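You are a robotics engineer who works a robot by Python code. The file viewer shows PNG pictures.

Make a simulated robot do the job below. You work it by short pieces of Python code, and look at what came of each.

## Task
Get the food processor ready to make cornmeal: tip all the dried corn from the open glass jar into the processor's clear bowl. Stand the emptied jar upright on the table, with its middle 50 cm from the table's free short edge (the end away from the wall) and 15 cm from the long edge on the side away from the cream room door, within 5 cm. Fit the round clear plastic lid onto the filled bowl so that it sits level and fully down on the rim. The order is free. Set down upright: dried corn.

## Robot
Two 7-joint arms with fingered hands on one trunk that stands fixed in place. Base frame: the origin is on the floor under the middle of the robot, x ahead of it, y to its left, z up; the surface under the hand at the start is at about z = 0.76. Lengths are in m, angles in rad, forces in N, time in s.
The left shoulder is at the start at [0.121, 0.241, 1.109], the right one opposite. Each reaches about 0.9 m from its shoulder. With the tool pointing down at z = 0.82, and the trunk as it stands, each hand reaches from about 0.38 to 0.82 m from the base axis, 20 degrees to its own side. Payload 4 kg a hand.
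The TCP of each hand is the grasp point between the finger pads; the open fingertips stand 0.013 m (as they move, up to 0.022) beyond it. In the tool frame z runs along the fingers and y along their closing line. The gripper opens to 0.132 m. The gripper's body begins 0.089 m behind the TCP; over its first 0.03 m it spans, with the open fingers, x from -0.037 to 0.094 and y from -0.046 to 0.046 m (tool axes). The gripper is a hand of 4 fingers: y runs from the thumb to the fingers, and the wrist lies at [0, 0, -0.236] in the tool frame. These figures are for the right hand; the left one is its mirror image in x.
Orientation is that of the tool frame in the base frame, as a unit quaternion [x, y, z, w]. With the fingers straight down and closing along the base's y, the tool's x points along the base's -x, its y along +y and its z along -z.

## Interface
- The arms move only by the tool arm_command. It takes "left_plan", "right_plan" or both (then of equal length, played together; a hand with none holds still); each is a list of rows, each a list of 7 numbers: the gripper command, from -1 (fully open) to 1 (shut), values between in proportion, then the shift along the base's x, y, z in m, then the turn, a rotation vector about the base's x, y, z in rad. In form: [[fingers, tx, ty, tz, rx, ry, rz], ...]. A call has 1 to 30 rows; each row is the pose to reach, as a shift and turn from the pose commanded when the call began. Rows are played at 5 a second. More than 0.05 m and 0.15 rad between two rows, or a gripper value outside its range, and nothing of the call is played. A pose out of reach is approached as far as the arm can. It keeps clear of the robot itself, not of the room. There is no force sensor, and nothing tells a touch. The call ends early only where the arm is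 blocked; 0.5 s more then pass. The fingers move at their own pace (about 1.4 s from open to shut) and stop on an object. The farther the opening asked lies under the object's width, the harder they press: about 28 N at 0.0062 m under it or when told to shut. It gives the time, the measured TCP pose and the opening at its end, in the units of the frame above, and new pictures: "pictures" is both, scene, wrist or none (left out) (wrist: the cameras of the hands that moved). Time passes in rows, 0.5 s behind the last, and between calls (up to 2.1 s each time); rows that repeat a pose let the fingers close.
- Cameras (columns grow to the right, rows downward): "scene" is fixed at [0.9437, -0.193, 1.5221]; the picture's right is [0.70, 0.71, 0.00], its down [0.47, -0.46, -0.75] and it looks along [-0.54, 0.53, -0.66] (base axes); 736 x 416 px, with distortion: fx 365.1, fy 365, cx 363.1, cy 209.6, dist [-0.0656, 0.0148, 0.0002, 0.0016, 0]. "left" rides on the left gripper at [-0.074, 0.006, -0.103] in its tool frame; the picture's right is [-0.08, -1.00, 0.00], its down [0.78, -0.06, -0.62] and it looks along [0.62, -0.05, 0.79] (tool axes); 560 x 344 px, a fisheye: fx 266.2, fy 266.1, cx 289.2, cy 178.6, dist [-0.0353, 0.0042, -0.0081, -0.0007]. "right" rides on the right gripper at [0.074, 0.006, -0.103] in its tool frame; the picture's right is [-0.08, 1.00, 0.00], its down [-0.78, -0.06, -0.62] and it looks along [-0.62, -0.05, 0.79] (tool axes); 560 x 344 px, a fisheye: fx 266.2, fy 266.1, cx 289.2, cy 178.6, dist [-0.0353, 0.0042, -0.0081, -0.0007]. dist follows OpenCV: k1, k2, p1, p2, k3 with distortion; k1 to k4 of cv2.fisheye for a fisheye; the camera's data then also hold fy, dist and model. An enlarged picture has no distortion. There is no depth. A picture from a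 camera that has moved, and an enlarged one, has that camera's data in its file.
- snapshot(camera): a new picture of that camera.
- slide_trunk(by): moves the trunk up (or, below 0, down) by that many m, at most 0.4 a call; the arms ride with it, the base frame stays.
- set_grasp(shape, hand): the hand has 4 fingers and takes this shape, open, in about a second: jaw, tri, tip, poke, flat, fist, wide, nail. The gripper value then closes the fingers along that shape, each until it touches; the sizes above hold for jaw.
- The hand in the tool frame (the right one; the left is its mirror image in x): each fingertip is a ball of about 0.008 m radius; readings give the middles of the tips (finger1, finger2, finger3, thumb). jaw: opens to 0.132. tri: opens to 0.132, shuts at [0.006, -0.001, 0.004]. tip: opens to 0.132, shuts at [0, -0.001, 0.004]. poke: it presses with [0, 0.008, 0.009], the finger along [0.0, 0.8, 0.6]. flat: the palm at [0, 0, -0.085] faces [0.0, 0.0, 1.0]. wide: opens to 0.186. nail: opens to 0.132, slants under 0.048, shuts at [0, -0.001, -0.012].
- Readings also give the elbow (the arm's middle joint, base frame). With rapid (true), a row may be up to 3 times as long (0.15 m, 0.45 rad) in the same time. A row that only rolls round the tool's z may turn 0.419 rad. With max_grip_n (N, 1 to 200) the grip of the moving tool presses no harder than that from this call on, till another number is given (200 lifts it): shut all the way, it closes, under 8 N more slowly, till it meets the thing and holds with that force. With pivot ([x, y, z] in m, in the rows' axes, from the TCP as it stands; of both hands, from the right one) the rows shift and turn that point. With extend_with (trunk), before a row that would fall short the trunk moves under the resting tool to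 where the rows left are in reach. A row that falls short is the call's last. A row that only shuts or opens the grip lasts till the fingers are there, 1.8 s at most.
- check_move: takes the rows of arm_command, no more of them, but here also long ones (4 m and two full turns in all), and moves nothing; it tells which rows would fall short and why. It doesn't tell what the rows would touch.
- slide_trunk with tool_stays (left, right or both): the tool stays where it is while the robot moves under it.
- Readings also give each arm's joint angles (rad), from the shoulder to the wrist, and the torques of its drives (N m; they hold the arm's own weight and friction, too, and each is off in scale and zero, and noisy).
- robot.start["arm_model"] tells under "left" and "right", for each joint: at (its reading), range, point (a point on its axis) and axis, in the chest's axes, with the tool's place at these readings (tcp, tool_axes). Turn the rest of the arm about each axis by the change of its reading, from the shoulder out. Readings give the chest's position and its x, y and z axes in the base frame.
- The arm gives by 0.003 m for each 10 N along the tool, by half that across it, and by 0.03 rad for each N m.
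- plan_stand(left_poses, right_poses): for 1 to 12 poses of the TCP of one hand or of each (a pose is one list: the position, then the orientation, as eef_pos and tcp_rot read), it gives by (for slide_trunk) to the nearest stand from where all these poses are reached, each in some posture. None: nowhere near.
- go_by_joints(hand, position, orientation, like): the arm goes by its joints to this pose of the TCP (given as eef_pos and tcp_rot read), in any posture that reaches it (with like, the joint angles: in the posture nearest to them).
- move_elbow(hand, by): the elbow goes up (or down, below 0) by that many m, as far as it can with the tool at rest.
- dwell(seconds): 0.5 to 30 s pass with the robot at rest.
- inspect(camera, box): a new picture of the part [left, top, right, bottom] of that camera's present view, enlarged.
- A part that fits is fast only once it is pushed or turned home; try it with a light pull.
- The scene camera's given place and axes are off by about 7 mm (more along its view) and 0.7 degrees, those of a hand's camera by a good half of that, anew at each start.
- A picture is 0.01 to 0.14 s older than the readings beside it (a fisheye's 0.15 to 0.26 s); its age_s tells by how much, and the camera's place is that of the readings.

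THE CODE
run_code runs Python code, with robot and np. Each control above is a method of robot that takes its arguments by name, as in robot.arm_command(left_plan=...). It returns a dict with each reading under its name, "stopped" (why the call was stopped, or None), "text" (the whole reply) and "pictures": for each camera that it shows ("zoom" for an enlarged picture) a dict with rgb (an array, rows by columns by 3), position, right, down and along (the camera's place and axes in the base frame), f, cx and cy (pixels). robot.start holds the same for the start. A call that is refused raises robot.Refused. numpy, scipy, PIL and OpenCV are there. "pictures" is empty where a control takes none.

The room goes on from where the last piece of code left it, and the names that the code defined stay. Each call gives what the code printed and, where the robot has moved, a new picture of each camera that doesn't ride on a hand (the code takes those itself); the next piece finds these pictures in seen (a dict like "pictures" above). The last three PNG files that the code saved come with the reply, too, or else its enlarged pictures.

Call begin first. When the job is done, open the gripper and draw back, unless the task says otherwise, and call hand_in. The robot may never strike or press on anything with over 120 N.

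Request:
begin()

```text
The code runs in /workdir/runs/start0.
clock: 0.0
left_eef_pos: [0.3453, 0.5335, 1.1743]
left_tcp_rot: [0.001, 1.0, 0.0, 0.001]
left_gripper_width: 0.132
left_shape: jaw
left_fingertips: [[-0.0231, 0.074, 0.0052], [0.0005, 0.0745, 0.0055], [0.0222, 0.0741, 0.0056], [0.0, -0.0759, 0.0037]]
left_joint angles: [2.96, -0.143, -1.377, 1.724, 0.482, -1.475, 0.168]
left_joint torques: [7.86, -5.33, -3.29, -5.93, 0.04, 0.01, -0.02]
left_elbow: [0.2766, 0.2253, 1.4134]
right_eef_pos: [0.5163, 0.0293, 1.1861]
right_tcp_rot: [0.0, 1.0, 0.0, 0.0]
right_gripper_width: 0.1317
right_shape: jaw
right_fingertips: [[0.0223, 0.0741, 0.0051], [-0.0002, 0.0739, 0.0049], [-0.0229, 0.0744, 0.0053], [0.0002, -0.0745, 0.0037]]
right_joint angles: [2.958, -0.07, 0.836, 1.241, -0.293, -1.534, -0.763]
right_joint torques: [14.01, 5.16, 2.24, -6.32, 0.07, 0.0, 0.04]
right_elbow: [0.2915, -0.1944, 1.4029]
trunk travel left (down, up): [-0.125, 0.226]
chest position: [0.1015, 0.0007, 1.1143]
chest axes: [[0.9616, 0.0004, -0.2744], [-0.0004, 1.0, 0.0], [0.2744, 0.0001, 0.9616]]
at 0 s; pictures: scene
```

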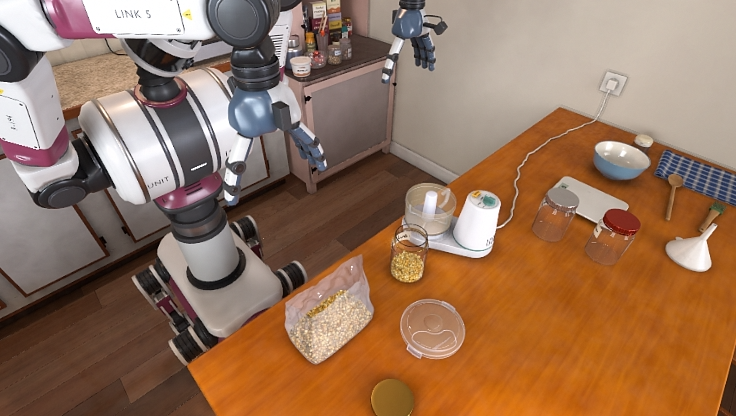

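```python
import json
from PIL import Image
print(robot.start.keys())
print({k:v for k,v in robot.start['pictures']['scene'].items() if k!='rgb'})
print(robot.start['arm_model'])
def save(p,name): Image.fromarray(p['rgb']).save(name)
z=robot.inspect(camera='scene',box=[360,160,520,300]);print(z['pictures'].keys(), z['text'])
save(z['pictures']['zoom'],'z1.png')
l=robot.snapshot(camera='left');r=robot.snapshot(camera='right')
save(l['pictures']['left'],'l.png');save(r['pictures']['right'],'r.png')
print({k:v for k,v in r['pictures']['right'].items() if k!='rgb'})
```

```text
dict_keys(['stopped', 'text', 'clock', 'left_eef_pos', 'left_tcp_rot', 'left_gripper_width', 'left_shape', 'left_fingertips', 'left_joint angles', 'left_joint torques', 'left_elbow', 'right_eef_pos', 'right_tcp_rot', 'right_gripper_width', 'right_shape', 'right_fingertips', 'right_joint angles', 'right_joint torques', 'right_elbow', 'trunk travel left (down, up)', 'chest position', 'chest axes', 'pictures', 'arm_model'])
{'position': array([ 0.9437, -0.193 ,  1.5221]), 'right': array([0.7013, 0.7129, 0.    ]), 'down': array([ 0.47  , -0.4623, -0.7519]), 'along': array([-0.536 ,  0.5273, -0.6593]), 'f': 365.1, 'cx': 363.1, 'cy': 209.6, 'fy': 365.0, 'dist': array([-0.0656,  0.0148,  0.0002,  0.0016,  0.    ]), 'model': 'radial', 'age_s': 0.095}
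{'left': {'at': [2.96008, -0.14399, -1.37654, 1.72369, 0.48136, -1.47498, 0.16685], 'range': [[-1.15192, 2.96706], [-0.40143, 2.56563], [-2.56563, 2.56563], [0.03491, 2.51327], [-2.86234, 2.86234], [-2.00713, 2.00713], [-3.00197, 3.00197]], 'point': [[0.02, 0.1702, 0.0], [0.02, 0.2412, 0.0], [0.0384, 0.2264, 0.1002], [0.0879, 0.2215, 0.3372], [0.1131, 0.3212, 0.3623], [0.153, 0.5326, 0.3524], [0.1682, 0.5327, 0.2995]], 'axis': [[0.0, -1.0, 0.0], [-0.9836, 0.0, 0.1806], [-0.1787, 0.1435, -0.9734], [-0.9601, 0.191, 0.2044], [-0.1855, -0.9816, 0.0459], [0.9479, -0.1664, 0.2715], [-0.2754, -0.0005, 0.9613]], 'slides': [False, False, False, False, False, False, False], 'tcp': [0.2181, 0.5328, 0.1252], 'tool_axes': [[-0.9613, 0.0003, -0.2754], [0.0001, 1.0, 0.0006], [0.2754, 0.0005, -0.9613]]}, 'right': {'at': [2.95851, -0.06981, 0.83619, 1.24058, -0.29269, -1.53414, -0.76236], 'range': [[-1.15192, 2.96706], [-0.40143, 2.56563], [-2.56563, 2.56563], [0.03491, 2.51327], [-2.86234, 2.86234], [-2.00713, 2.00713], [-3.00197, 3.00197]], 'point': [[0.02, -0.1702, 0.0], [0.02, -0.2412, 0.0], [0.0387, -0.234, 0.101], [0.1021, -0.1947, 0.3314], [0.1692, -0.1267, 0.377], [0.3143, 0.029, 0.4102], [0.3294, 0.029, 0.3573]], 'axis': [[0.0, -1.0, 0.0], [0.9833, 0.0, -0.1821], [0.1816, 0.0698, 0.9809], [-0.7382, 0.6687, 0.0891], [0.6735, 0.7229, 0.1544], [0.6956, -0.6904, 0.1987], [0.2747, 0.0001, -0.9615]], 'slides': [False, False, False, False, False, False, False], 'tcp': [0.3792, 0.0291, 0.183], 'tool_axes': [[-0.9615, -0.0003, -0.2747], [-0.0003, 1.0, 0.0], [0.2747, 0.0001, -0.9615]]}}
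dict_keys(['zoom']) 2.93 times; it has an f, cx and cy of its own
{'position': array([0.4415, 0.0357, 1.2888]), 'right': array([ 7.73e-02,  9.97e-01, -1.00e-04]), 'down': array([ 0.7848, -0.0607,  0.6168]), 'along': array([ 0.615 , -0.0477, -0.7871]), 'f': 266.2, 'cx': 289.2, 'cy': 178.6, 'fy': 266.1, 'dist': array([-0.0353,  0.0042, -0.0081, -0.0007]), 'model': 'fisheye', 'age_s': 0.185}
at 0 s; pictures: z1.png, l.png, r.png
```

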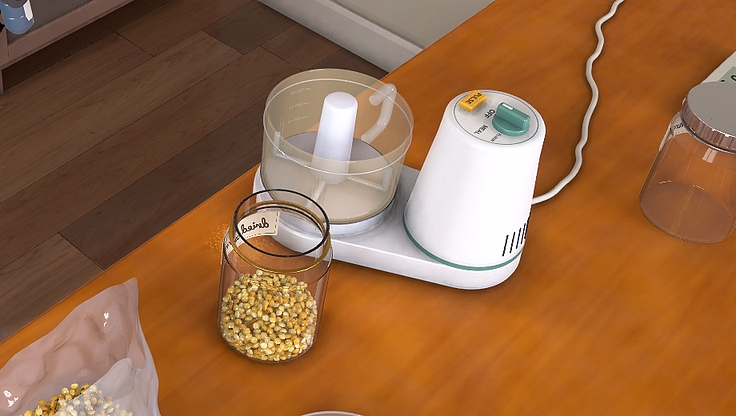

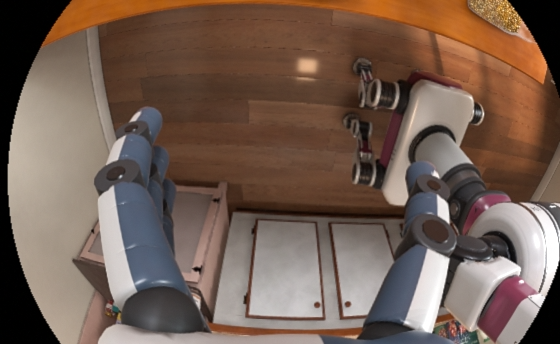

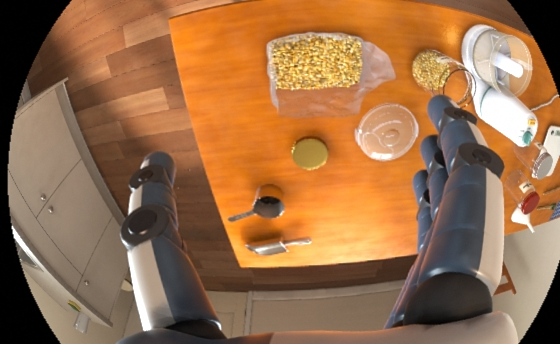

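```python
import cv2
from scipy.spatial.transform import Rotation as Rot
np.set_printoptions(precision=4,suppress=True,linewidth=160)
def camR(p): return np.array([p['right'],p['down'],p['along']],float)
def Kof(p): return np.array([[p['f'],0,p['cx']],[0,p.get('fy',p['f']),p['cy']],[0,0,1.]])
def ray(p,u,v):
    K=Kof(p); pt=np.array([[[u,v]]],float); m=p.get('model')
    if m=='fisheye': n=cv2.fisheye.undistortPoints(pt,K,np.array(p['dist'],float))[0,0]
    elif m=='radial': n=cv2.undistortPoints(pt,K,np.array(p['dist'],float))[0,0]
    else: n=np.array([(u-K[0,2])/K[0,0],(v-K[1,2])/K[1,1]])
    d=camR(p).T@np.array([n[0],n[1],1.]); return d/np.linalg.norm(d)
def hit(p,u,v,z=0.76):
    d=ray(p,u,v); o=np.array(p['position'],float); return o+d*(z-o[2])/d[2]
def proj(p,P):
    P=np.atleast_2d(np.array(P,float)); c=(P-np.array(p['position']))@camR(p).T
    K=Kof(p); m=p.get('model')
    if m=='fisheye':
        r=np.hypot(c[:,0],c[:,1]); th=np.arctan2(r,c[:,2]); k=p['dist']
        td=th*(1+k[0]*th**2+k[1]*th**4+k[2]*th**6+k[3]*th**8)
        s=td/np.maximum(r,1e-9); return np.c_[K[0,0]*c[:,0]*s+K[0,2],K[1,1]*c[:,1]*s+K[1,2]]
    if m=='radial': return cv2.projectPoints(c,np.zeros(3),np.zeros(3),K,np.array(p['dist'],float))[0][:,0]
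    return np.c_[K[0,0]*c[:,0]/c[:,2]+K[0,2],K[1,1]*c[:,1]/c[:,2]+K[1,2]]
def tri(obs):
    A=np.zeros((3,3));b=np.zeros(3)
    for p,u,v in obs:
        d=ray(p,u,v);M=np.eye(3)-np.outer(d,d);A+=M;b+=M@np.array(p['position'])
    X=np.linalg.solve(A,b); return X,[proj(p,X)[0]-[u,v] for p,u,v in obs]
S0=robot.start['pictures']['scene']; R0=r['pictures']['right']; L0=l['pictures']['left']; Z1=z['pictures']['zoom']
print({k:v for k,v in Z1.items() if k!='rgb'})
for n,(u,v) in dict(c1=(187,365),c2=(559,107),e=(215,415),far=(735,335),far2=(718,415),wall=(735,172)).items(): print(n,hit(S0,u,v))
for n,(u,v) in dict(c1=(170,18),c2=(241,266),e=(410,256),e2=(400,1)).items(): print(n,hit(R0,u,v))
def zoom(cam,box,name):
    p=robot.inspect(camera=cam,box=box)['pictures']['zoom']; save(p,name); return p
Z2=zoom('scene',[380,280,490,375],'z2.png')
Z3=zoom('right',[100,230,400,344],'z3.png')
Z4=zoom('right',[0,60,200,344],'z4.png')
```

```text
{'position': array([ 0.9437, -0.193 ,  1.5221]), 'right': array([0.7013, 0.7129, 0.    ]), 'down': array([ 0.47  , -0.4623, -0.7519]), 'along': array([-0.536 ,  0.5273, -0.6593]), 'f': 1070.1, 'cx': 139.4, 'cy': 147.1, 'age_s': 0.095}
c1 [ 0.4205 -0.2154  0.76  ]
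c2 [0.4503 1.613  0.76  ]
e [ 0.5561 -0.2209  0.76  ]
far [1.2628 0.7278 0.76  ]
far2 [1.2657 0.4846 0.76  ]
wall [1.1624 1.5799 0.76  ]
c1 [ 0.4257 -0.2042  0.76  ]
c2 [ 1.2461 -0.2035  0.76  ]
e [1.2642 0.4339 0.76  ]
e2 [0.4274 0.2561 0.76  ]
at 0 s; pictures: z2.png, z3.png, z4.png
```

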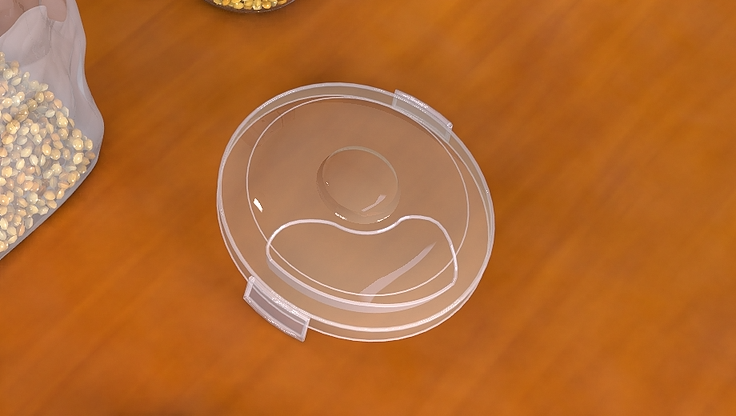

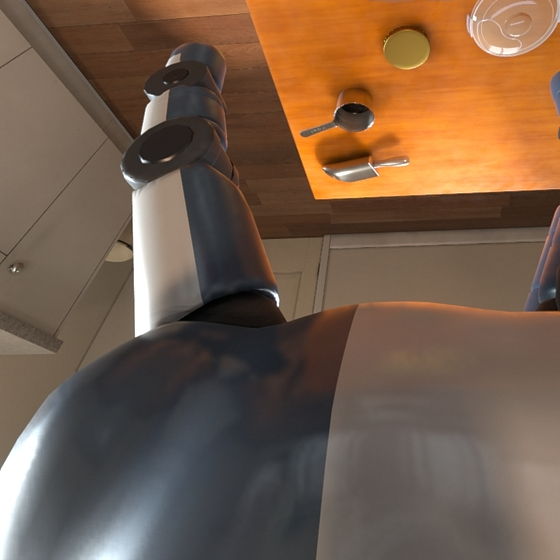

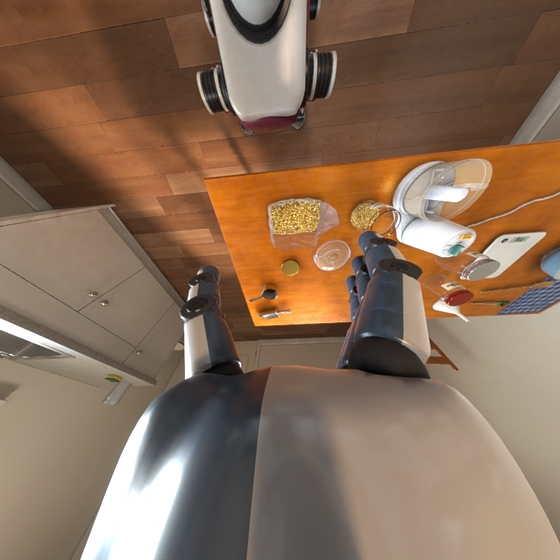

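```python
print('jar base',hit(Z1,268,325,0.765))
for zz in (0.86,0.88,0.9,0.92): print(zz,'jar top',hit(Z1,281,224,zz),hit(Z1,234,221,zz),hit(Z1,329,228,zz),'bowl top',hit(Z1,338,122,zz),hit(Z1,264,118,zz),hit(Z1,413,124,zz))
print('lid',hit(Z2,356,212,0.775),hit(Z2,218,200,0.775),hit(Z2,495,225,0.775))
print('lid R',hit(R0,387,132,0.775))
print(tri([(Z1,340,100),(R0,517,70)]))
print(tri([(Z1,281,224),(R0,459,88)]))
print(tri([(Z1,510,116),(R0,527,137)]))
print(tri([(S0,392,398),(R0,310,153)]))
Z5=zoom('scene',[395,175,470,250],'z5.png')
Z6=zoom('right',[400,10,560,160],'z6.png')
Z7=zoom('scene',[375,215,445,290],'z7.png')
```

```text
jar base [0.5831 0.3245 0.765 ]
0.86 jar top [0.5637 0.3532 0.86  ] [0.5327 0.3268 0.86  ] [0.5959 0.379  0.86  ] bowl top [0.5136 0.4988 0.86  ] [0.4596 0.4525 0.86  ] [0.566  0.5478 0.86  ]
0.88 jar top [0.5752 0.3367 0.88  ] [0.5451 0.3111 0.88  ] [0.6064 0.3617 0.88  ] bowl top [0.5265 0.4779 0.88  ] [0.4742 0.433  0.88  ] [0.5774 0.5255 0.88  ]
0.9 jar top [0.5866 0.3202 0.9   ] [0.5575 0.2954 0.9   ] [0.6169 0.3444 0.9   ] bowl top [0.5395 0.457  0.9   ] [0.4888 0.4135 0.9   ] [0.5888 0.5031 0.9   ]
0.92 jar top [0.5981 0.3037 0.92  ] [0.5699 0.2797 0.92  ] [0.6274 0.3271 0.92  ] bowl top [0.5525 0.4361 0.92  ] [0.5035 0.394  0.92  ] [0.6002 0.4807 0.92  ]
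lid [0.7413 0.2283 0.775 ] [0.6852 0.1813 0.775 ] [0.7974 0.2746 0.775 ]
lid R [0.7255 0.2374 0.775 ]
(array([0.5129, 0.4962, 0.8862]), [array([-0.8778,  1.7563]), array([0.7105, 0.3145])])
(array([0.5745, 0.3381, 0.879 ]), [array([ 0.3714, -0.4009]), array([-0.2256, -0.0624])])
(array([0.6532, 0.5531, 0.919 ]), [array([ 0.3145, -0.5876]), array([-0.2151, -0.0637])])
(array([0.7771, 0.0554, 0.7654]), [array([ 1.3313, -0.8242]), array([-1.2362, -0.4071])])
at 0 s; pictures: z5.png, z6.png, z7.png
```

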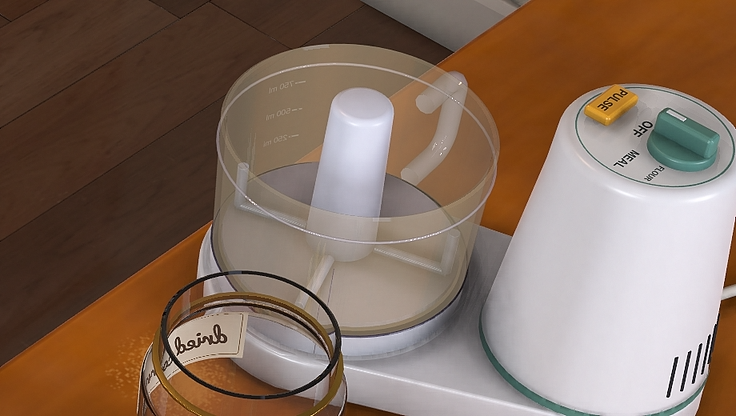

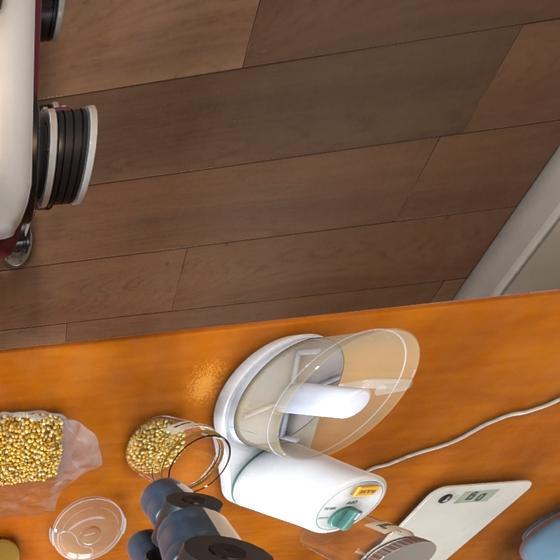

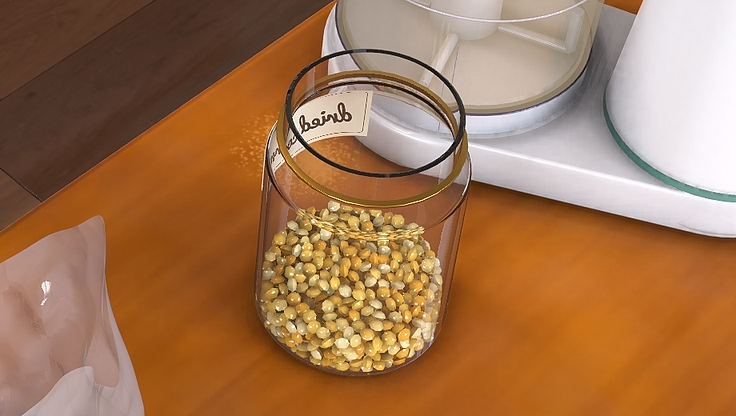

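```python
ST={'last':robot.start}
GR={'left':-1.0,'right':-1.0}
def upd(res):
    if 'left_eef_pos' in res: ST['last']=res
    return res
def pose(h):
    r=ST['last']; return np.array(r[h+'_eef_pos'],float),Rot.from_quat(r[h+'_tcp_rot'])
def rep(h):
    r=ST['last']; p,R=pose(h)
    print(h,'t',r['clock'],'pos',p,'z',R.as_matrix()[:,2],'y',R.as_matrix()[:,1],'w',r[h+'_gripper_width'],'stop',r['stopped'])
    print('   q',r[h+'_joint angles'],'elbow',r[h+'_elbow'],'tq',r[h+'_joint torques'])
def axes(z,y):
    z=np.array(z,float);z/=np.linalg.norm(z);y=np.array(y,float);y-=z*(y@z);y/=np.linalg.norm(y)
    return Rot.from_matrix(np.c_[np.cross(y,z),y,z])
def interp(p0,R0_,wps,dp=0.03,dr=0.1):
    out=[];p,R=p0,R0_
    for (q,Q) in wps:
        q=p if q is None else np.array(q,float); Q=R if Q is None else Q
        rv=(Q*R.inv()).as_rotvec(); n=max(1,int(np.ceil(max(np.linalg.norm(q-p)/dp,np.linalg.norm(rv)/dr)-1e-9)))
        for i in range(1,n+1): out.append((p+(q-p)*i/n,Rot.from_rotvec(rv*i/n)*R))
        p,R=q,Q
    return out
def torows(g,p0,R0_,pts): return [[float(g),*map(float,q-p0),*map(float,(Q*R0_.inv()).as_rotvec())] for q,Q in pts]
def play(h,pts,g=None,**kw):
    if g is not None: GR[h]=g
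    i=0
    while i<len(pts):
        p0,Ra=pose(h); ch=pts[i:i+30]
        res=upd(robot.arm_command(**{h+'_plan':torows(GR[h],p0,Ra,ch)},**kw)); i+=30
        if res['stopped']: print('STOPPED',res['stopped']); break
    return res
def move(h,p=None,R=None,g=None,dp=0.03,dr=0.1,**kw):
    p0,Ra=pose(h); return play(h,interp(p0,Ra,[(p,R)],dp,dr),g,**kw)
def path(h,wps,g=None,dp=0.03,dr=0.1,**kw):
    p0,Ra=pose(h); return play(h,interp(p0,Ra,wps,dp,dr),g,**kw)
def grip(h,g,n=1,**kw):
    GR[h]=g; return upd(robot.arm_command(**{h+'_plan':[[g,0,0,0,0,0,0]]*n},**kw))
def check(h,wps):
    p0,Ra=pose(h); pts=[(np.array(p,float),R) for p,R in wps]
    res=robot.check_move(**{h+'_plan':torows(GR[h],p0,Ra,pts)}); print(res['text']); return res
def snap(cam,name=None):
    p=robot.snapshot(camera=cam)['pictures'][cam]
    if name: save(p,name)
    return p
p0,Ra=pose('right')
Rl=Rot.from_rotvec([0,-0.8,0])*Ra
c=check('right',[(p0+[0.15,0,0.05],Rl)]); print(c.keys())
```

```text
every row is in reach
right fingertips at the last pose, as now bent (base frame): [[0.654, 0.103, 1.216], [0.67, 0.103, 1.233], [0.686, 0.103, 1.249], [0.669, -0.046, 1.233]]
dict_keys(['stopped', 'text', 'every row is in reach', 'right fingertips at the last pose, as now bent (base frame)', 'pictures'])
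at 0 s; pictures: scene
```

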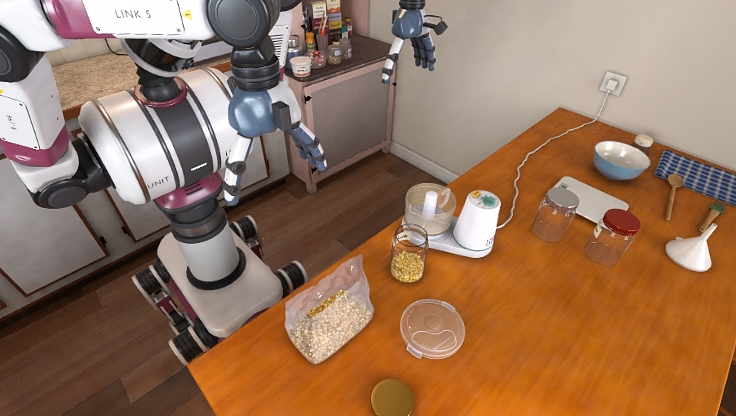

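```python
move('right',p0+[0.15,0,0.05],Rl,dp=0.04,dr=0.13); rep('right')
R1=snap('right','r1.png')
Z8=zoom('right',[180,100,400,300],'z8.png')
```

```text
right t 1.9 pos [0.6669 0.0292 1.235 ] z [ 0.715   0.0034 -0.6991] y [-0.0045  1.      0.0003] w 0.1317 stop None
   q [2.96, -0.01, 0.902, 1.388, -1.065, -1.012, -0.431] elbow [0.287, -0.2156, 1.406] tq [15.09, 5.22, 2.54, -6.71, -0.56, 0.46, 0.12]
at 2 s; pictures: scene, r1.png, z8.png
```

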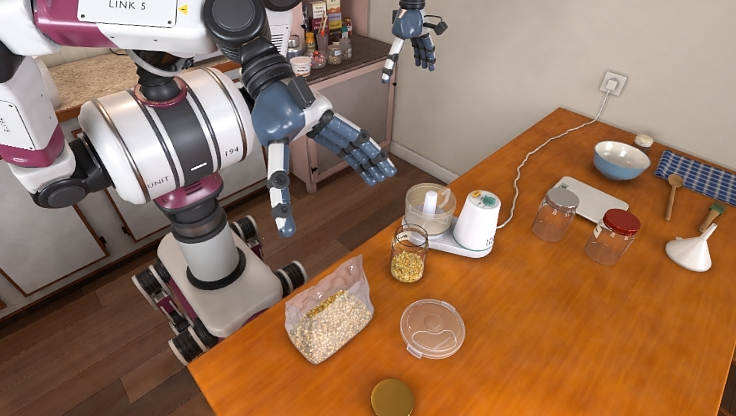

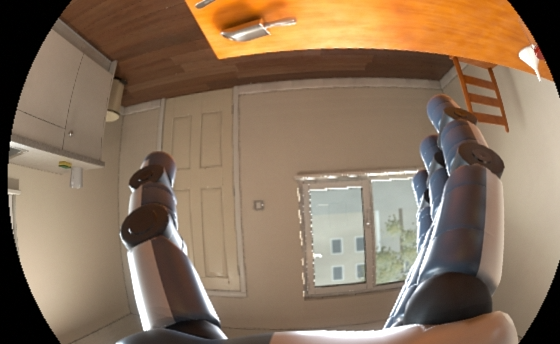

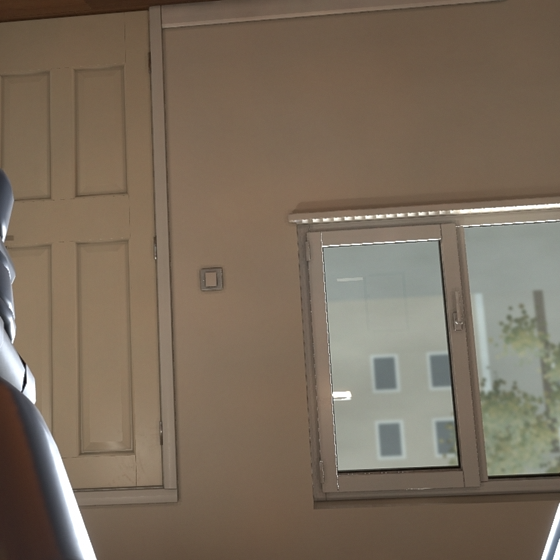

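```python
Rdown=Rot.from_quat([0,1,0,0])
check('right',[([0.66,0.2,1.0],Rdown)])
move('right',[0.66,0.2,1.0],Rdown,dp=0.04,dr=0.13); rep('right')
R2=snap('right','r2.png')
c=proj(R2,[0.735,0.23,0.77])[0];print(c)
Z9=zoom('right',[int(c[0]-70),int(c[1]-70),int(c[0]+70),int(c[1]+70)],'z9.png')
```

```text
right hand would fall short: row 1 (row 1: the arm would meet the robot's body; short by 0.131 m and 0.349 rad; no clear posture reaches the last pose from here; it does with the tool turned by [0.367, -0.367, 0.0] rad about the base axes; with extend_with the robot looks for a place from which the rows are in reach)
right fingertips at the last pose, as now bent (base frame): [[0.637, 0.274, 0.996], [0.66, 0.274, 0.996], [0.683, 0.274, 0.996], [0.659, 0.125, 0.997]]
right t 3.4 pos [0.6621 0.121  1.1095] z [ 0.3617 -0.0043 -0.9323] y [ 0.0027  1.     -0.0036] w 0.1317 stop None
   q [2.55, -0.265, 1.059, 0.876, -0.934, -1.36, -0.583] elbow [0.3792, -0.1297, 1.305] tq [18.12, 6.23, 3.31, -5.26, -0.35, 0.33, 0.14]
[354.9607  14.9702]
Traceback (most recent call last):
  File "code6", line 6, in <module>
    Z9=zoom('right',[int(c[0]-70),int(c[1]-70),int(c[0]+70),int(c[1]+70)],'z9.png')
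  File "code2", line 33, in zoom
    p=robot.inspect(camera=cam,box=box)['pictures']['zoom']; save(p,name); return p
      ~~~~~~~~~~~~~^^^^^^^^^^^^^^^^^^^^
Refused: -55 is not a number from 0 to 344
at 3 s; pictures: scene, r2.png
```

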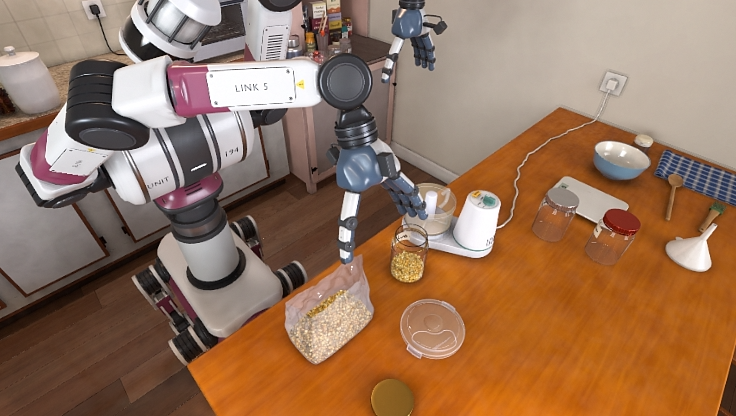

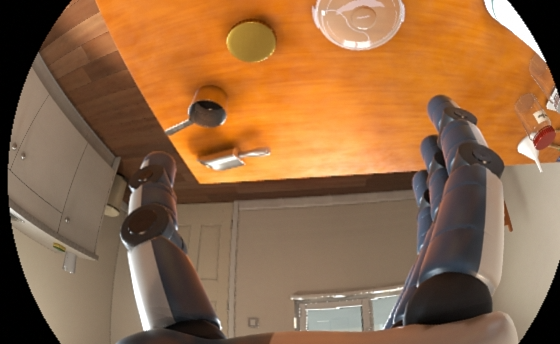

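```python
print(ST['last']['text'])
def play(h,pts,g=None,**kw):
    if g is not None: GR[h]=g
    i=0
    while i<len(pts):
        p0,Ra=pose(h); ch=pts[i:i+30]
        res=upd(robot.arm_command(**{h+'_plan':torows(GR[h],p0,Ra,ch)},**kw)); i+=30
        p,R=pose(h); e=np.linalg.norm(p-ch[-1][0]); er=(R*ch[-1][1].inv()).magnitude()
        if res['stopped'] or e>0.008 or er>0.05:
            print('STOPPED/SHORT',res['stopped'],e,er, res['text'][:400]); res['bad']=True; break
    return res
check('right',[([0.52,0.0,1.15],Rdown),([0.48,-0.2,1.1],Rdown)])
check('left',[([0.55,0.4,1.15],Rdown),([0.72,0.25,1.0],Rdown),([0.735,0.23,0.78],Rdown)])
```

```text
clock: 3.4
left_eef_pos: [0.3449, 0.5334, 1.1748]
left_tcp_rot: [0.001, 1.0, 0.001, 0.001]
left_gripper_width: 0.132
left_shape: jaw
left_fingertips: [[-0.0231, 0.074, 0.0052], [0.0005, 0.0745, 0.0055], [0.0222, 0.0741, 0.0056], [0.0, -0.0759, 0.0037]]
left_joint angles: [2.962, -0.145, -1.379, 1.723, 0.48, -1.477, 0.166]
left_joint torques: [7.28, -4.68, -2.62, -5.68, 0.14, 0.11, 0.03]
left_elbow: [0.2808, 0.2209, 1.4138]
right_eef_pos: [0.6621, 0.121, 1.1095]
right_tcp_rot: [0.001, 0.983, -0.002, 0.184]
right_gripper_width: 0.1317
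right_shape: jaw
right_fingertips: [[0.0223, 0.0741, 0.0051], [-0.0002, 0.0739, 0.0049], [-0.0229, 0.0744, 0.0053], [0.0002, -0.0745, 0.0037]]
right_joint angles: [2.55, -0.265, 1.059, 0.876, -0.934, -1.36, -0.583]
right_joint torques: [18.12, 6.23, 3.31, -5.26, -0.35, 0.33, 0.14]
right_elbow: [0.3792, -0.1297, 1.305]
right hand out of reach, approached as far as the arm can: row 5 (row 5: the arm would meet the robot's body; short by 0.024 m and 0.07 rad)
right joints allow a turn about the tool's z of: [0.0, -2.443]
trunk travel left (down, up): [-0.125, 0.226]
chest position: [0.1016, 0.0006, 1.1139]
chest axes: [[0.9614, 0.0001, -0.2753], [0.0, 1.0, 0.0001], [0.2753, -0.0001, 0.9614]]
every row is in reach
right fingertips at the last pose, as now bent (base frame): [[0.456, -0.125, 1.094], [0.479, -0.125, 1.094], [0.502, -0.125, 1.094], [0.48, -0.274, 1.095]]
left hand would fall short: row 3 (row 3: the arm would meet the other arm; short by 0.147 m and 0.0 rad; another posture of the arm reaches the last pose; with extend_with the robot looks for a place from which the rows are in reach)
left fingertips at the last pose, as now bent (base frame): [[0.758, 0.303, 0.775], [0.735, 0.303, 0.775], [0.712, 0.303, 0.775], [0.736, 0.153, 0.776]]
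at 3 s; pictures: scene
```

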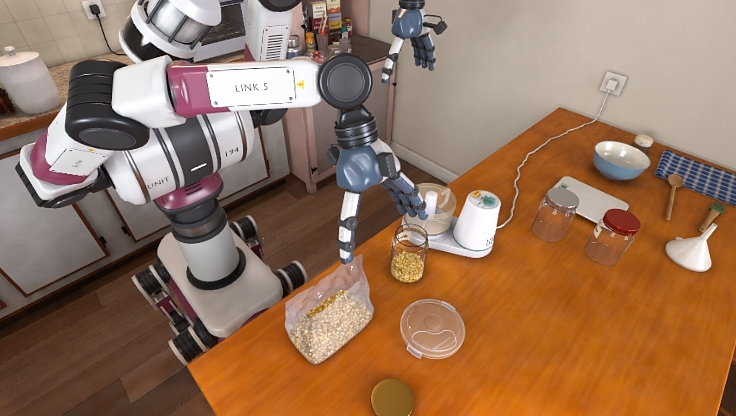

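```python
path('right',[([0.55,-0.05,1.13],Rdown),([0.45,-0.28,1.1],Rdown)],dp=0.04,dr=0.13); rep('right')
check('left',[([0.55,0.4,1.15],Rdown),([0.76,0.25,1.0],Rdown),([0.735,0.23,0.78],Rdown)])
res=path('left',[([0.55,0.4,1.15],Rdown),([0.76,0.25,1.02],Rdown)],dp=0.04,dr=0.13); rep('left')
L1=snap('left','l1.png')
```

```text
right t 7.1 pos [ 0.4495 -0.2788  1.0999] z [-0.     0.006 -1.   ] y [-0.002  1.     0.006] w 0.1317 stop None
   q [2.751, 1.023, 1.183, 2.028, -0.984, -1.737, -0.611] elbow [0.2526, -0.5186, 1.267] tq [10.69, -6.43, 5.98, -3.88, 0.06, 0.15, 0.06]
every row is in reach
left fingertips at the last pose, as now bent (base frame): [[0.758, 0.303, 0.775], [0.735, 0.303, 0.775], [0.712, 0.303, 0.775], [0.735, 0.153, 0.776]]
left t 10.6 pos [0.7586 0.2489 1.0204] z [-0.002  0.002 -1.   ] y [-0.002  1.     0.002] w 0.132 stop None
   q [2.257, -0.148, -0.747, 0.482, 0.728, -1.618, 1.389] elbow [0.4465, 0.2113, 1.2148] tq [20.57, -0.83, -1.74, -4.63, 0.07, 0.03, -0.06]
at 11 s; pictures: scene, l1.png
```

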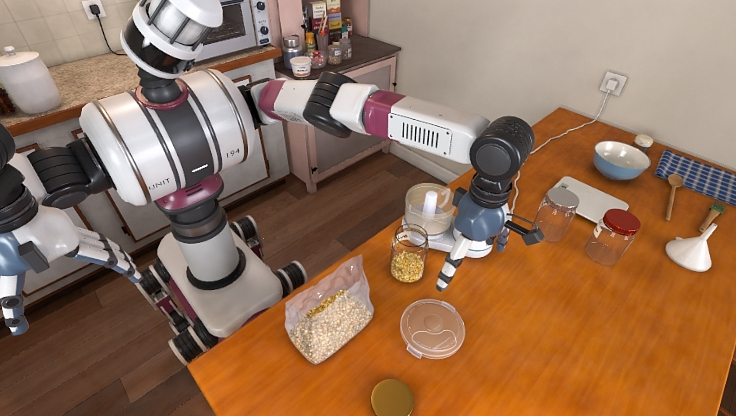

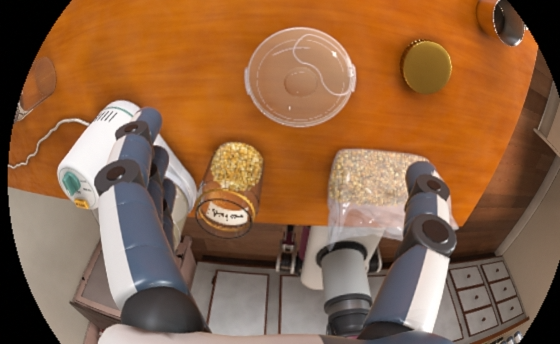

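```python
def zoomat(cam,P,half,name,pic=None):
    pic=pic or snap(cam); c=proj(pic,P)[0]; H,W=pic['rgb'].shape[:2]
    b=[int(np.clip(c[0]-half,0,W-1)),int(np.clip(c[1]-half,0,H-1)),int(np.clip(c[0]+half,1,W)),int(np.clip(c[1]+half,1,H))]
    return zoom(cam,b,name)
ZL1=zoom('left',[235,15,365,140],'zl1.png')
ZJ1=zoom('left',[175,135,285,245],'zj1.png')
move('left',[0.77,0.235,0.87],Rdown); rep('left')
L2=snap('left')
ZL2=zoomat('left',[0.735,0.23,0.77],105,'zl2.png',L2)
```

```text
left t 12.2 pos [0.7709 0.2355 0.8695] z [ 0.  0. -1.] y [0. 1. 0.] w 0.132 stop None
   q [2.039, -0.188, -0.731, 0.552, 0.771, -1.356, 1.382] elbow [0.4622, 0.1941, 1.1531] tq [20.78, -0.7, -2.01, -4.02, 0.06, 0.09, 0.03]
at 12 s; pictures: scene, zl1.png, zj1.png, zl2.png
```

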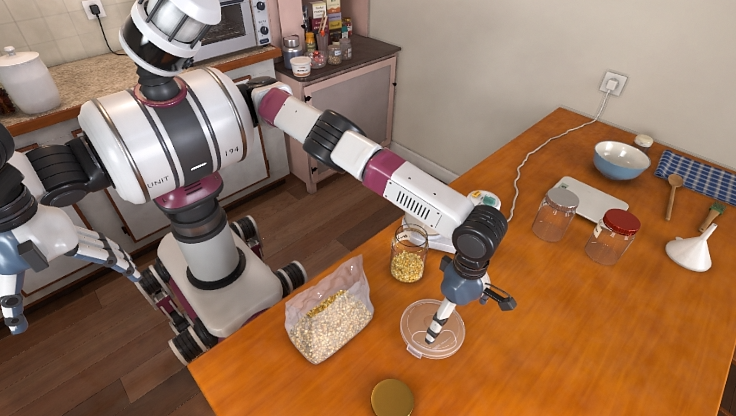

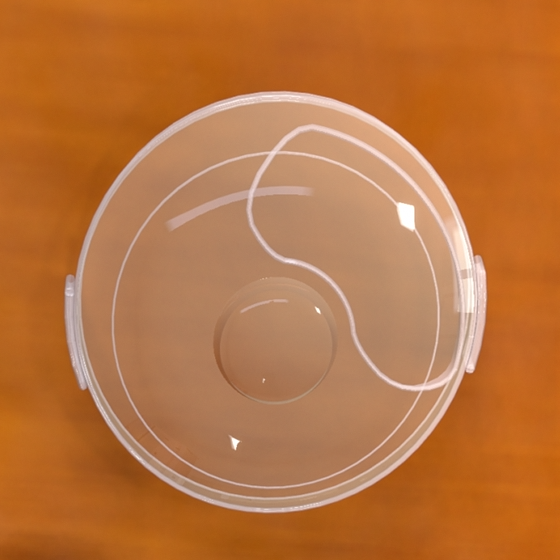

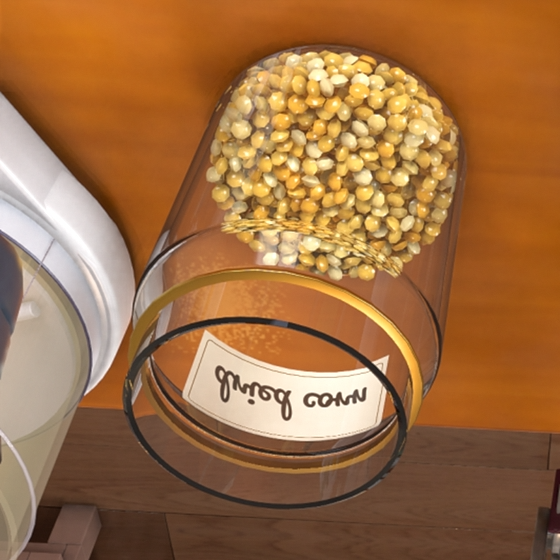

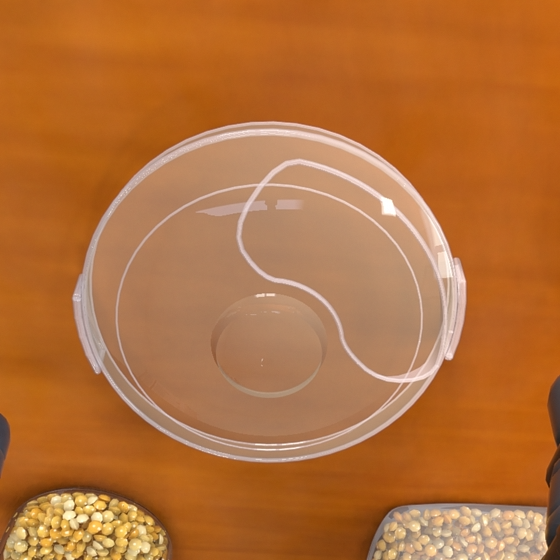

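```python
from scipy.optimize import least_squares
from scipy.spatial import cKDTree
def circ(c,r,n=720,R=None):
    a=np.linspace(0,2*np.pi,n,endpoint=False); P=np.c_[r*np.cos(a),r*np.sin(a),0*a]
    if R is not None: P=R.apply(P)
    return P+np.array(c)
def cres(p,pts,c,r,R=None):
    uv=proj(p,circ(c,r,720,R)); t=cKDTree(uv); d,i=t.query(pts)
    tan=uv[(i+1)%720]-uv[i-1]; tan/=np.linalg.norm(tan,axis=1)[:,None]
    e=np.array(pts)-uv[i]; return e[:,0]*tan[:,1]-e[:,1]*tan[:,0]
def fitc(obs,x0,z=None):
    def f(x):
        c=[x[0],x[1],x[2] if z is None else z]
        return np.concatenate([cres(p,pts,c,x[3]) for p,pts in obs]+[[0 if z is None else x[2]-z]])
    s=least_squares(f,x0,diff_step=1e-4,x_scale=0.01); return s.x,np.sqrt(np.mean(s.fun**2))
def over(p,curves,name,scale=1):
    im=cv2.resize(p['rgb'],None,fx=scale,fy=scale,interpolation=cv2.INTER_CUBIC).copy()
    cols=[(0,255,0),(255,0,0),(0,128,255),(255,255,0),(255,0,255),(0,255,255)]
    for k,P in enumerate(curves):
        for u,v in proj(p,P):
            if np.isfinite(u) and abs(u)<5000 and abs(v)<5000: cv2.circle(im,(int(round((u+.5)*scale-.5)),int(round((v+.5)*scale-.5))),1,cols[k%6],-1)
    Image.fromarray(im).save(name)
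jr7=[(288,105),(305,69),(365,50),(425,65),(462,112),(445,156),(385,175),(320,158)]
jrL=[(127,392),(160,340),(250,320),(340,345),(403,425),(380,480),(290,505),(190,477)]
print('jar rim',fitc([(Z7,jr7),(ZJ1,jrL)],[0.58,0.33,0.885,0.04]))
l1=[(280,92),(150,147),(77,280),(125,440),(277,512),(420,445),(477,290),(420,157)]
l2=[(265,122),(150,165),(85,270),(130,402),(270,461),(400,410),(455,290),(400,182)]
for p,pts in ((ZL1,l1),(ZL2,l2)):
    for zz in (0.76,0.767,0.775): print(fitc([(p,pts)],[0.735,0.23,0.77,0.07],z=zz))
print('both',fitc([(ZL1,l1),(ZL2,l2)],[0.735,0.23,0.77,0.07]))
i1=[(280,153),(160,207),(113,320),(160,440),(275,487),(395,432),(439,315),(390,200)]
i2=[(265,184),(160,222),(117,315),(165,410),(270,444),(380,405),(423,310),(375,225)]
i3=[(335,97),(265,127),(247,185),(280,260),(370,295),(445,268),(468,205),(425,130)]
print('inner',fitc([(ZL1,i1),(ZL2,i2)],[0.735,0.23,0.78,0.06]),fitc([(ZL1,i1),(ZL2,i2),(Z2,i3)],[0.735,0.23,0.78,0.06]))
```

```text
jar rim (array([0.5874, 0.3185, 0.9027, 0.0363]), np.float64(3.3193815497204606))
(array([0.7264, 0.2305, 0.76  , 0.0753]), np.float64(1.6264956574527192))
(array([0.7284, 0.2309, 0.767 , 0.0738]), np.float64(1.6264956574661464))
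(array([0.7308, 0.2315, 0.775 , 0.0721]), np.float64(1.6264956574829053))
(array([0.7225, 0.2333, 0.76  , 0.0764]), np.float64(2.4373582125577467))
(array([0.7266, 0.2336, 0.767 , 0.0739]), np.float64(2.4373582465609474))
(array([0.7312, 0.2338, 0.775 , 0.071 ]), np.float64(2.4373581803515427))
both (array([0.7301, 0.2324, 0.7731, 0.0722]), np.float64(3.317230193264806))
inner (array([0.7293, 0.2324, 0.78  , 0.0577]), np.float64(2.420435009373483)) (array([0.7319, 0.2327, 0.7838, 0.057 ]), np.float64(4.69039678602805))
at 12 s; pictures: none, as the robot has not moved
```

```python
print({k:v for k,v in ZL1.items() if k!='rgb'})
def Rz(a): return Rot.from_rotvec([0,0,a])
def Ry(a): return Rot.from_rotvec([0,a,0])
def Rx(a): return Rot.from_rotvec([a,0,0])
VIEWS=[]
def view(name,P=None,half=90):
    s=snap('left'); d={'pose':pose('left'),'raw':s}
    d['wide']=robot.inspect(camera='left',box=[170,20,410,260])['pictures']['zoom']
    if P is not None: d['zoom']=zoomat('left',P,half,name+'.png',s)
    VIEWS.append(d); return d
v=view('v0')
wps=[([0.74,0.27,1.02],Rdown),([0.60,0.48,1.02],Rdown)]
check('left',wps); path('left',wps,dp=0.04); rep('left')
V1=view('v1',[0.52,0.485,0.87],80); save(V1['raw'],'v1r.png'); save(V1['wide'],'v1w.png')
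```

```text
{'position': array([0.8337, 0.2543, 1.1234]), 'right': array([ 0.0793, -0.9968, -0.004 ]), 'down': array([-0.784 , -0.0649,  0.6175]), 'along': array([-0.6158, -0.0458, -0.7866]), 'f': 931.7, 'cx': 231.6, 'cy': 696.2, 'age_s': 0.18}
every row is in reach
left fingertips at the last pose, as now bent (base frame): [[0.624, 0.554, 1.015], [0.601, 0.554, 1.015], [0.578, 0.554, 1.015], [0.601, 0.404, 1.017]]
left t 14.8 pos [0.6003 0.4806 1.0208] z [ 0.002 -0.    -1.   ] y [0.002 1.    0.   ] w 0.132 stop None
   q [2.587, -0.031, -0.873, 1.335, 0.654, -1.276, 0.689] elbow [0.3896, 0.2555, 1.3236] tq [15.29, -4.11, -3.69, -4.64, -0.05, -0.05, 0.05]
at 15 s; pictures: scene, v1.png, v1r.png, v1w.png
```

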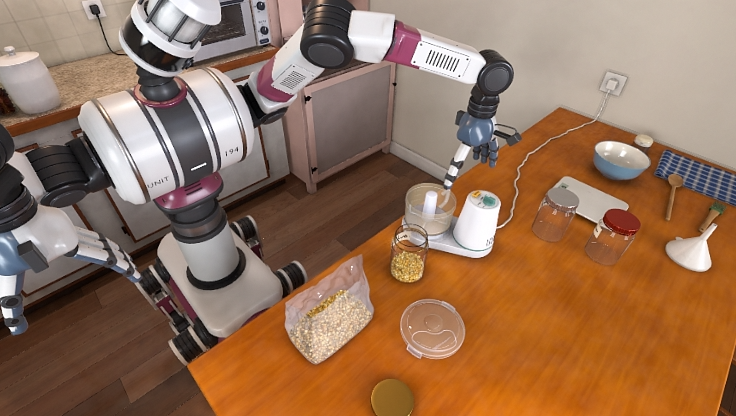

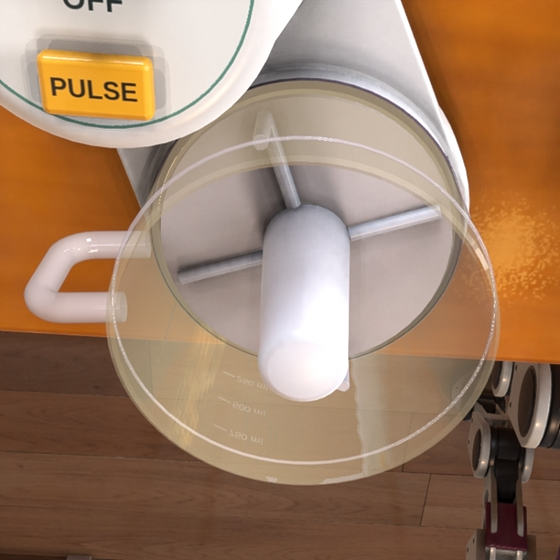

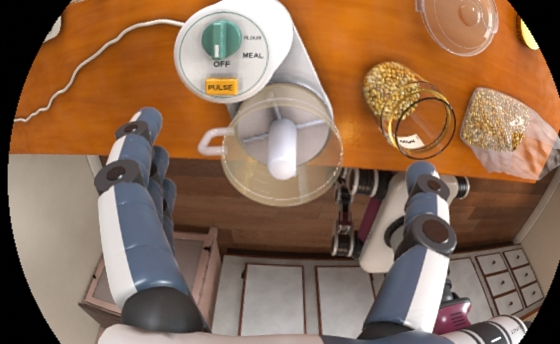

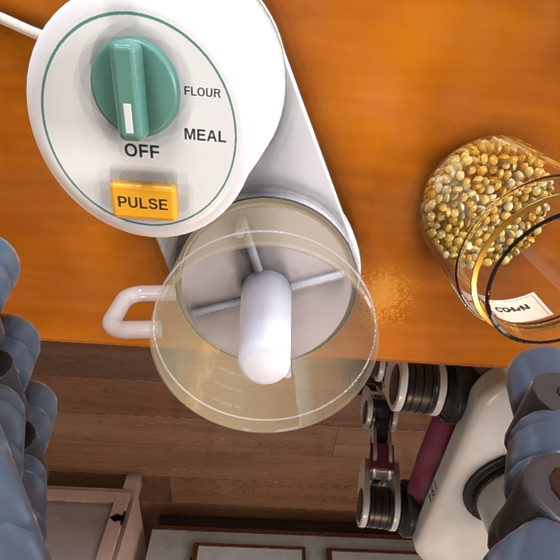

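```python
B=[0.52,0.485,0.87]
poses=[([0.52,0.42,1.03],Rz(-1.2)*Rdown),([0.46,0.44,1.03],Rz(-2.3)*Rdown),([0.54,0.53,1.03],Rz(0.9)*Rdown)]
for p,R in poses: 
    pass
check('left',[poses[0],poses[1],poses[0],poses[2]])
```

```text
every row is in reach
left fingertips at the last pose, as now bent (base frame): [[0.497, 0.593, 1.025], [0.482, 0.575, 1.025], [0.468, 0.557, 1.025], [0.6, 0.482, 1.026]]
at 15 s; pictures: scene
```

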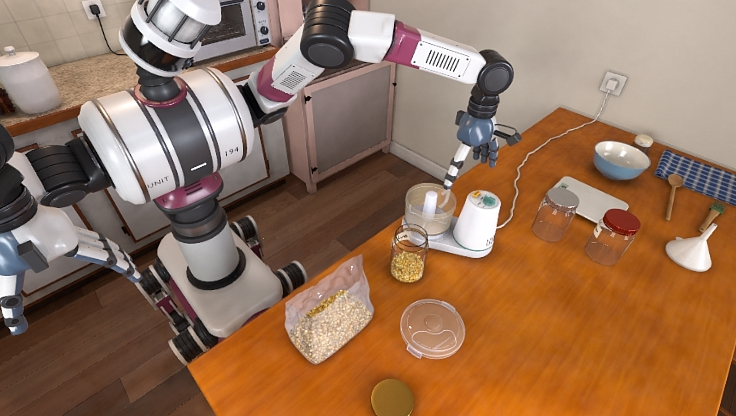

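```python
move('left',*poses[2],dr=0.14); V2=view('v2',B,80); rep('left')
move('left',*poses[0],dr=0.14); V3=view('v3',B,80); rep('left')
move('left',*poses[1],dr=0.14); V4=view('v4',B,80); rep('left')
```

```text
left t 16.6 pos [0.5403 0.53   1.0305] z [ 0.0026 -0.0054 -1.    ] y [-0.7836  0.6212 -0.0054] w 0.132 stop None
   q [2.536, -0.031, -1.094, 1.449, 0.796, -1.321, 1.335] elbow [0.3893, 0.2553, 1.3246] tq [14.61, -4.76, -4.53, -4.77, -0.08, 0.07, -0.06]
left t 20.2 pos [0.5197 0.4197 1.0294] z [ 0.005   0.0038 -1.    ] y [0.9324 0.3614 0.0061] w 0.132 stop None
   q [2.906, -0.086, -0.63, 1.775, 0.412, -1.025, -0.393] elbow [0.3025, 0.2296, 1.4052] tq [12.04, -2.92, -2.53, -5.82, 0.12, -0.04, 0.04]
left t 22.2 pos [0.4614 0.4397 1.0296] z [-0.0018 -0.0008 -1.    ] y [ 0.7438 -0.6684 -0.0008] w 0.132 stop None
   q [2.929, -0.157, -0.798, 1.934, 0.52, -1.028, -1.724] elbow [0.2913, 0.2088, 1.407] tq [10.76, -3.65, -2.6, -5.38, -0.03, -0.12, 0.04]
at 22 s; pictures: scene, v2.png, v3.png, v4.png
```

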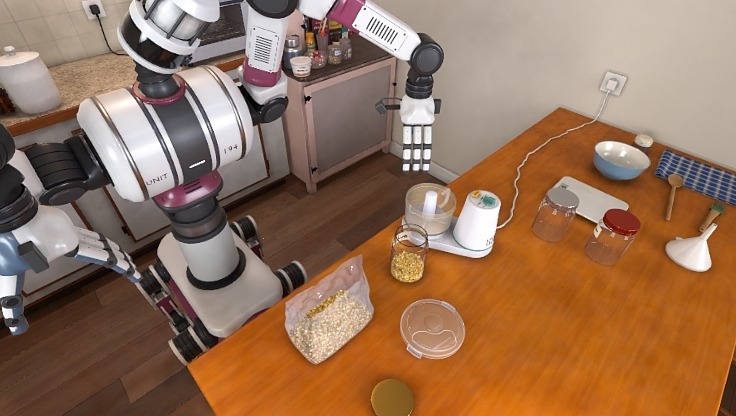

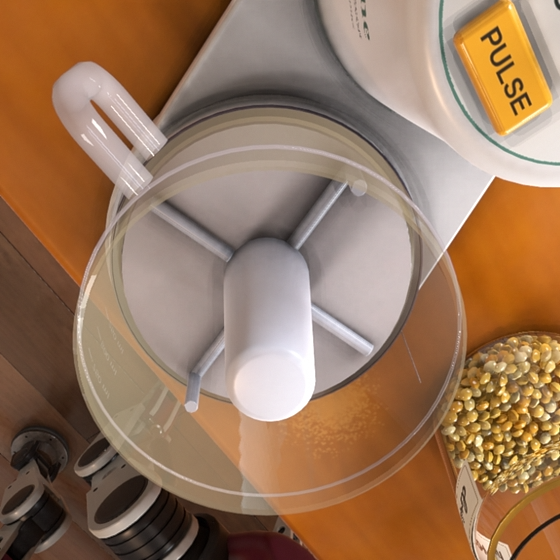

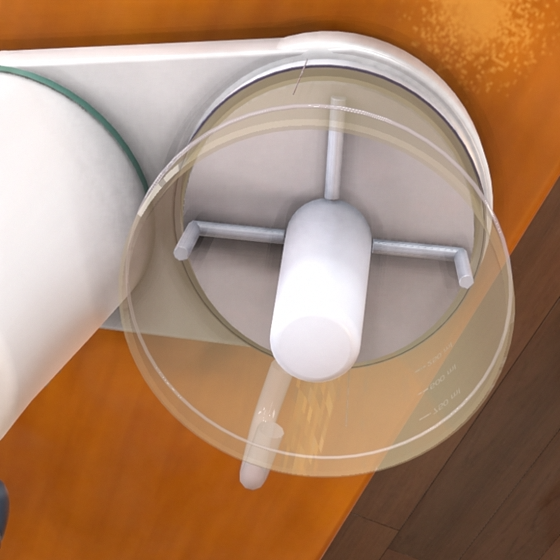

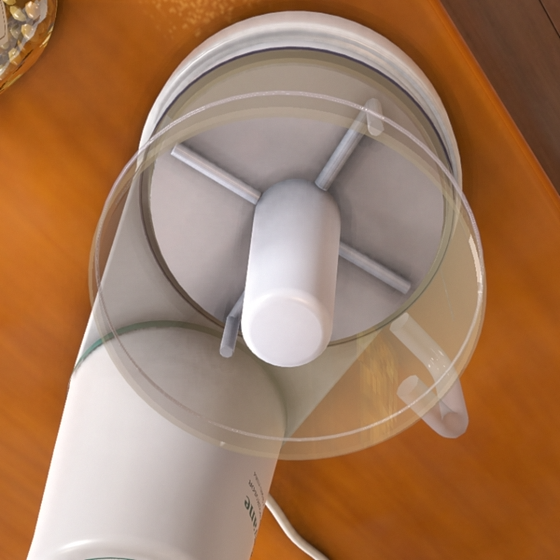

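```python
from scipy.ndimage import map_coordinates, gaussian_filter
ring={1:[(300,137),(180,171),(113,300),(160,410),(290,466),(430,428),(497,310),(440,188)],
2:[(275,146),(150,192),(79,335),(135,452),(270,496),(410,438),(461,320),(400,197)],
3:[(320,104),(190,148),(126,275),(180,405),(310,457),(450,415),(510,290),(450,160)],
4:[(290,92),(160,135),(96,260),(150,385),(290,440),(420,395),(481,270),(420,140)]}
VV={1:V1,2:V2,3:V3,4:V4}
def ridge(p,pts0,w=6,n=90,sign=1):
    el=cv2.fitEllipse(np.array(pts0,np.float32)); g=gaussian_filter(p['rgb'].astype(float)[...,2]*sign,0.8)
    for it in range(2):
        (cx,cy),(a,b),ang=el; t=np.linspace(0,2*np.pi,n,endpoint=False); A=np.radians(ang); M=np.array([[np.cos(A),-np.sin(A)],[np.sin(A),np.cos(A)]])
        P=(M@np.array([a/2*np.cos(t),b/2*np.sin(t)])).T+[cx,cy]; N=(M@np.array([b*np.cos(t),a*np.sin(t)])).T; N/=np.linalg.norm(N,axis=1)[:,None]
        s=np.arange(-w,w+.01,0.25); out=[]
        for Pi,Ni in zip(P,N):
            f=lambda o: map_coordinates(g,[Pi[1]+(s+o)*Ni[1],Pi[0]+(s+o)*Ni[0]],order=1,mode='nearest')
            pr=np.minimum(f(0)-f(-4),f(0)-f(4)); k=pr.argmax()
            if pr[k]>6 and 0<k<len(s)-1: out.append(Pi+s[k]*Ni)
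        out=np.array(out); el=cv2.fitEllipse(out.astype(np.float32)); w=3
    return out
RP={k:ridge(VV[k]['zoom'],ring[k],w=8) for k in ring}
for k in RP: print(k,len(RP[k]),fitc([(VV[k]['zoom'],RP[k])],[0.52,0.485,0.88,0.07],z=0.88))
print(fitc([(VV[k]['zoom'],RP[k]) for k in RP],[0.52,0.485,0.88,0.07]))
pts={'spin':{1:(296,368),2:(268,384),3:(311,346),4:(285,332)},
'tipA':{1:(438,212),2:(371,349),3:(337,100),4:(174,149)},
'tipB':{1:(180,277),4:(408,290)},
'upA':{1:(261,143),2:(359,187),3:(181,253),4:(227,352)},
'upB':{2:(191,406),3:(467,282),4:(376,128)}}
for n,o in pts.items(): print(n,tri([(VV[k]['zoom'],*uv) for k,uv in o.items()]))
# SIFT matches
sift=cv2.SIFT_create(4000,contrastThreshold=0.015)
def feats(p):
    g=cv2.cvtColor(p['rgb'],cv2.COLOR_RGB2GRAY); return sift.detectAndCompute(g,None)
def matches(p,q,thr=6):
    k1,d1=feats(p);k2,d2=feats(q); m=cv2.BFMatcher().knnMatch(d1,d2,k=2); out=[]
    for a,b in m:
        if a.distance<0.75*b.distance:
            u=k1[a.queryIdx].pt;v=k2[a.trainIdx].pt
            X,e=tri([(p,*u),(q,*v)])
            if np.abs(e).max()<thr and -0.1<X[2]<0.96: out.append((u,v,X))
    return out
MM={}
for i in VV:
    for j in VV:
        if i<j: MM[i,j]=matches(VV[i]['wide'],VV[j]['wide']); print(i,j,len(MM[i,j]))
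```

```text
1 86 (array([0.5171, 0.4797, 0.88  , 0.0657]), np.float64(0.27293184943093013))
2 85 (array([0.514 , 0.4804, 0.88  , 0.0659]), np.float64(0.4233090152403795))
3 84 (array([0.5159, 0.4751, 0.88  , 0.0652]), np.float64(0.48731196620728606))
4 74 (array([0.5137, 0.4765, 0.88  , 0.0653]), np.float64(0.4576955285335545))
(array([0.5145, 0.4785, 0.8755, 0.0667]), np.float64(2.5966348241222152))
spin (array([0.5146, 0.4795, 0.9029]), [array([ 6.8002, -1.2316]), array([ 5.1755, -3.9007]), array([2.4116, 5.7581]), array([4.9398, 0.8094])])
tipA (array([0.5336, 0.4272, 0.818 ]), [array([ 2.9304, -1.1692]), array([-0.4147, -0.3512]), array([-0.081 ,  1.9958]), array([1.2677, 0.4724])])
tipB (array([0.4968, 0.5309, 0.8191]), [array([ 0.8115, -0.4898]), array([0.8678, 0.6614])])
upA (array([0.5658, 0.4974, 0.8423]), [array([ 2.1641, -1.1691]), array([ 4.3254, -0.7548]), array([0.7067, 3.7487]), array([ 2.6672, -1.3107])])
upB (array([0.4631, 0.4594, 0.8443]), [array([ 2.226 , -0.7784]), array([-0.0096,  2.8595]), array([ 0.3119, -2.1598])])
1 2 74
1 3 19
1 4 16
2 3 14
2 4 4
3 4 111
at 22 s; pictures: none, as the robot has not moved
```

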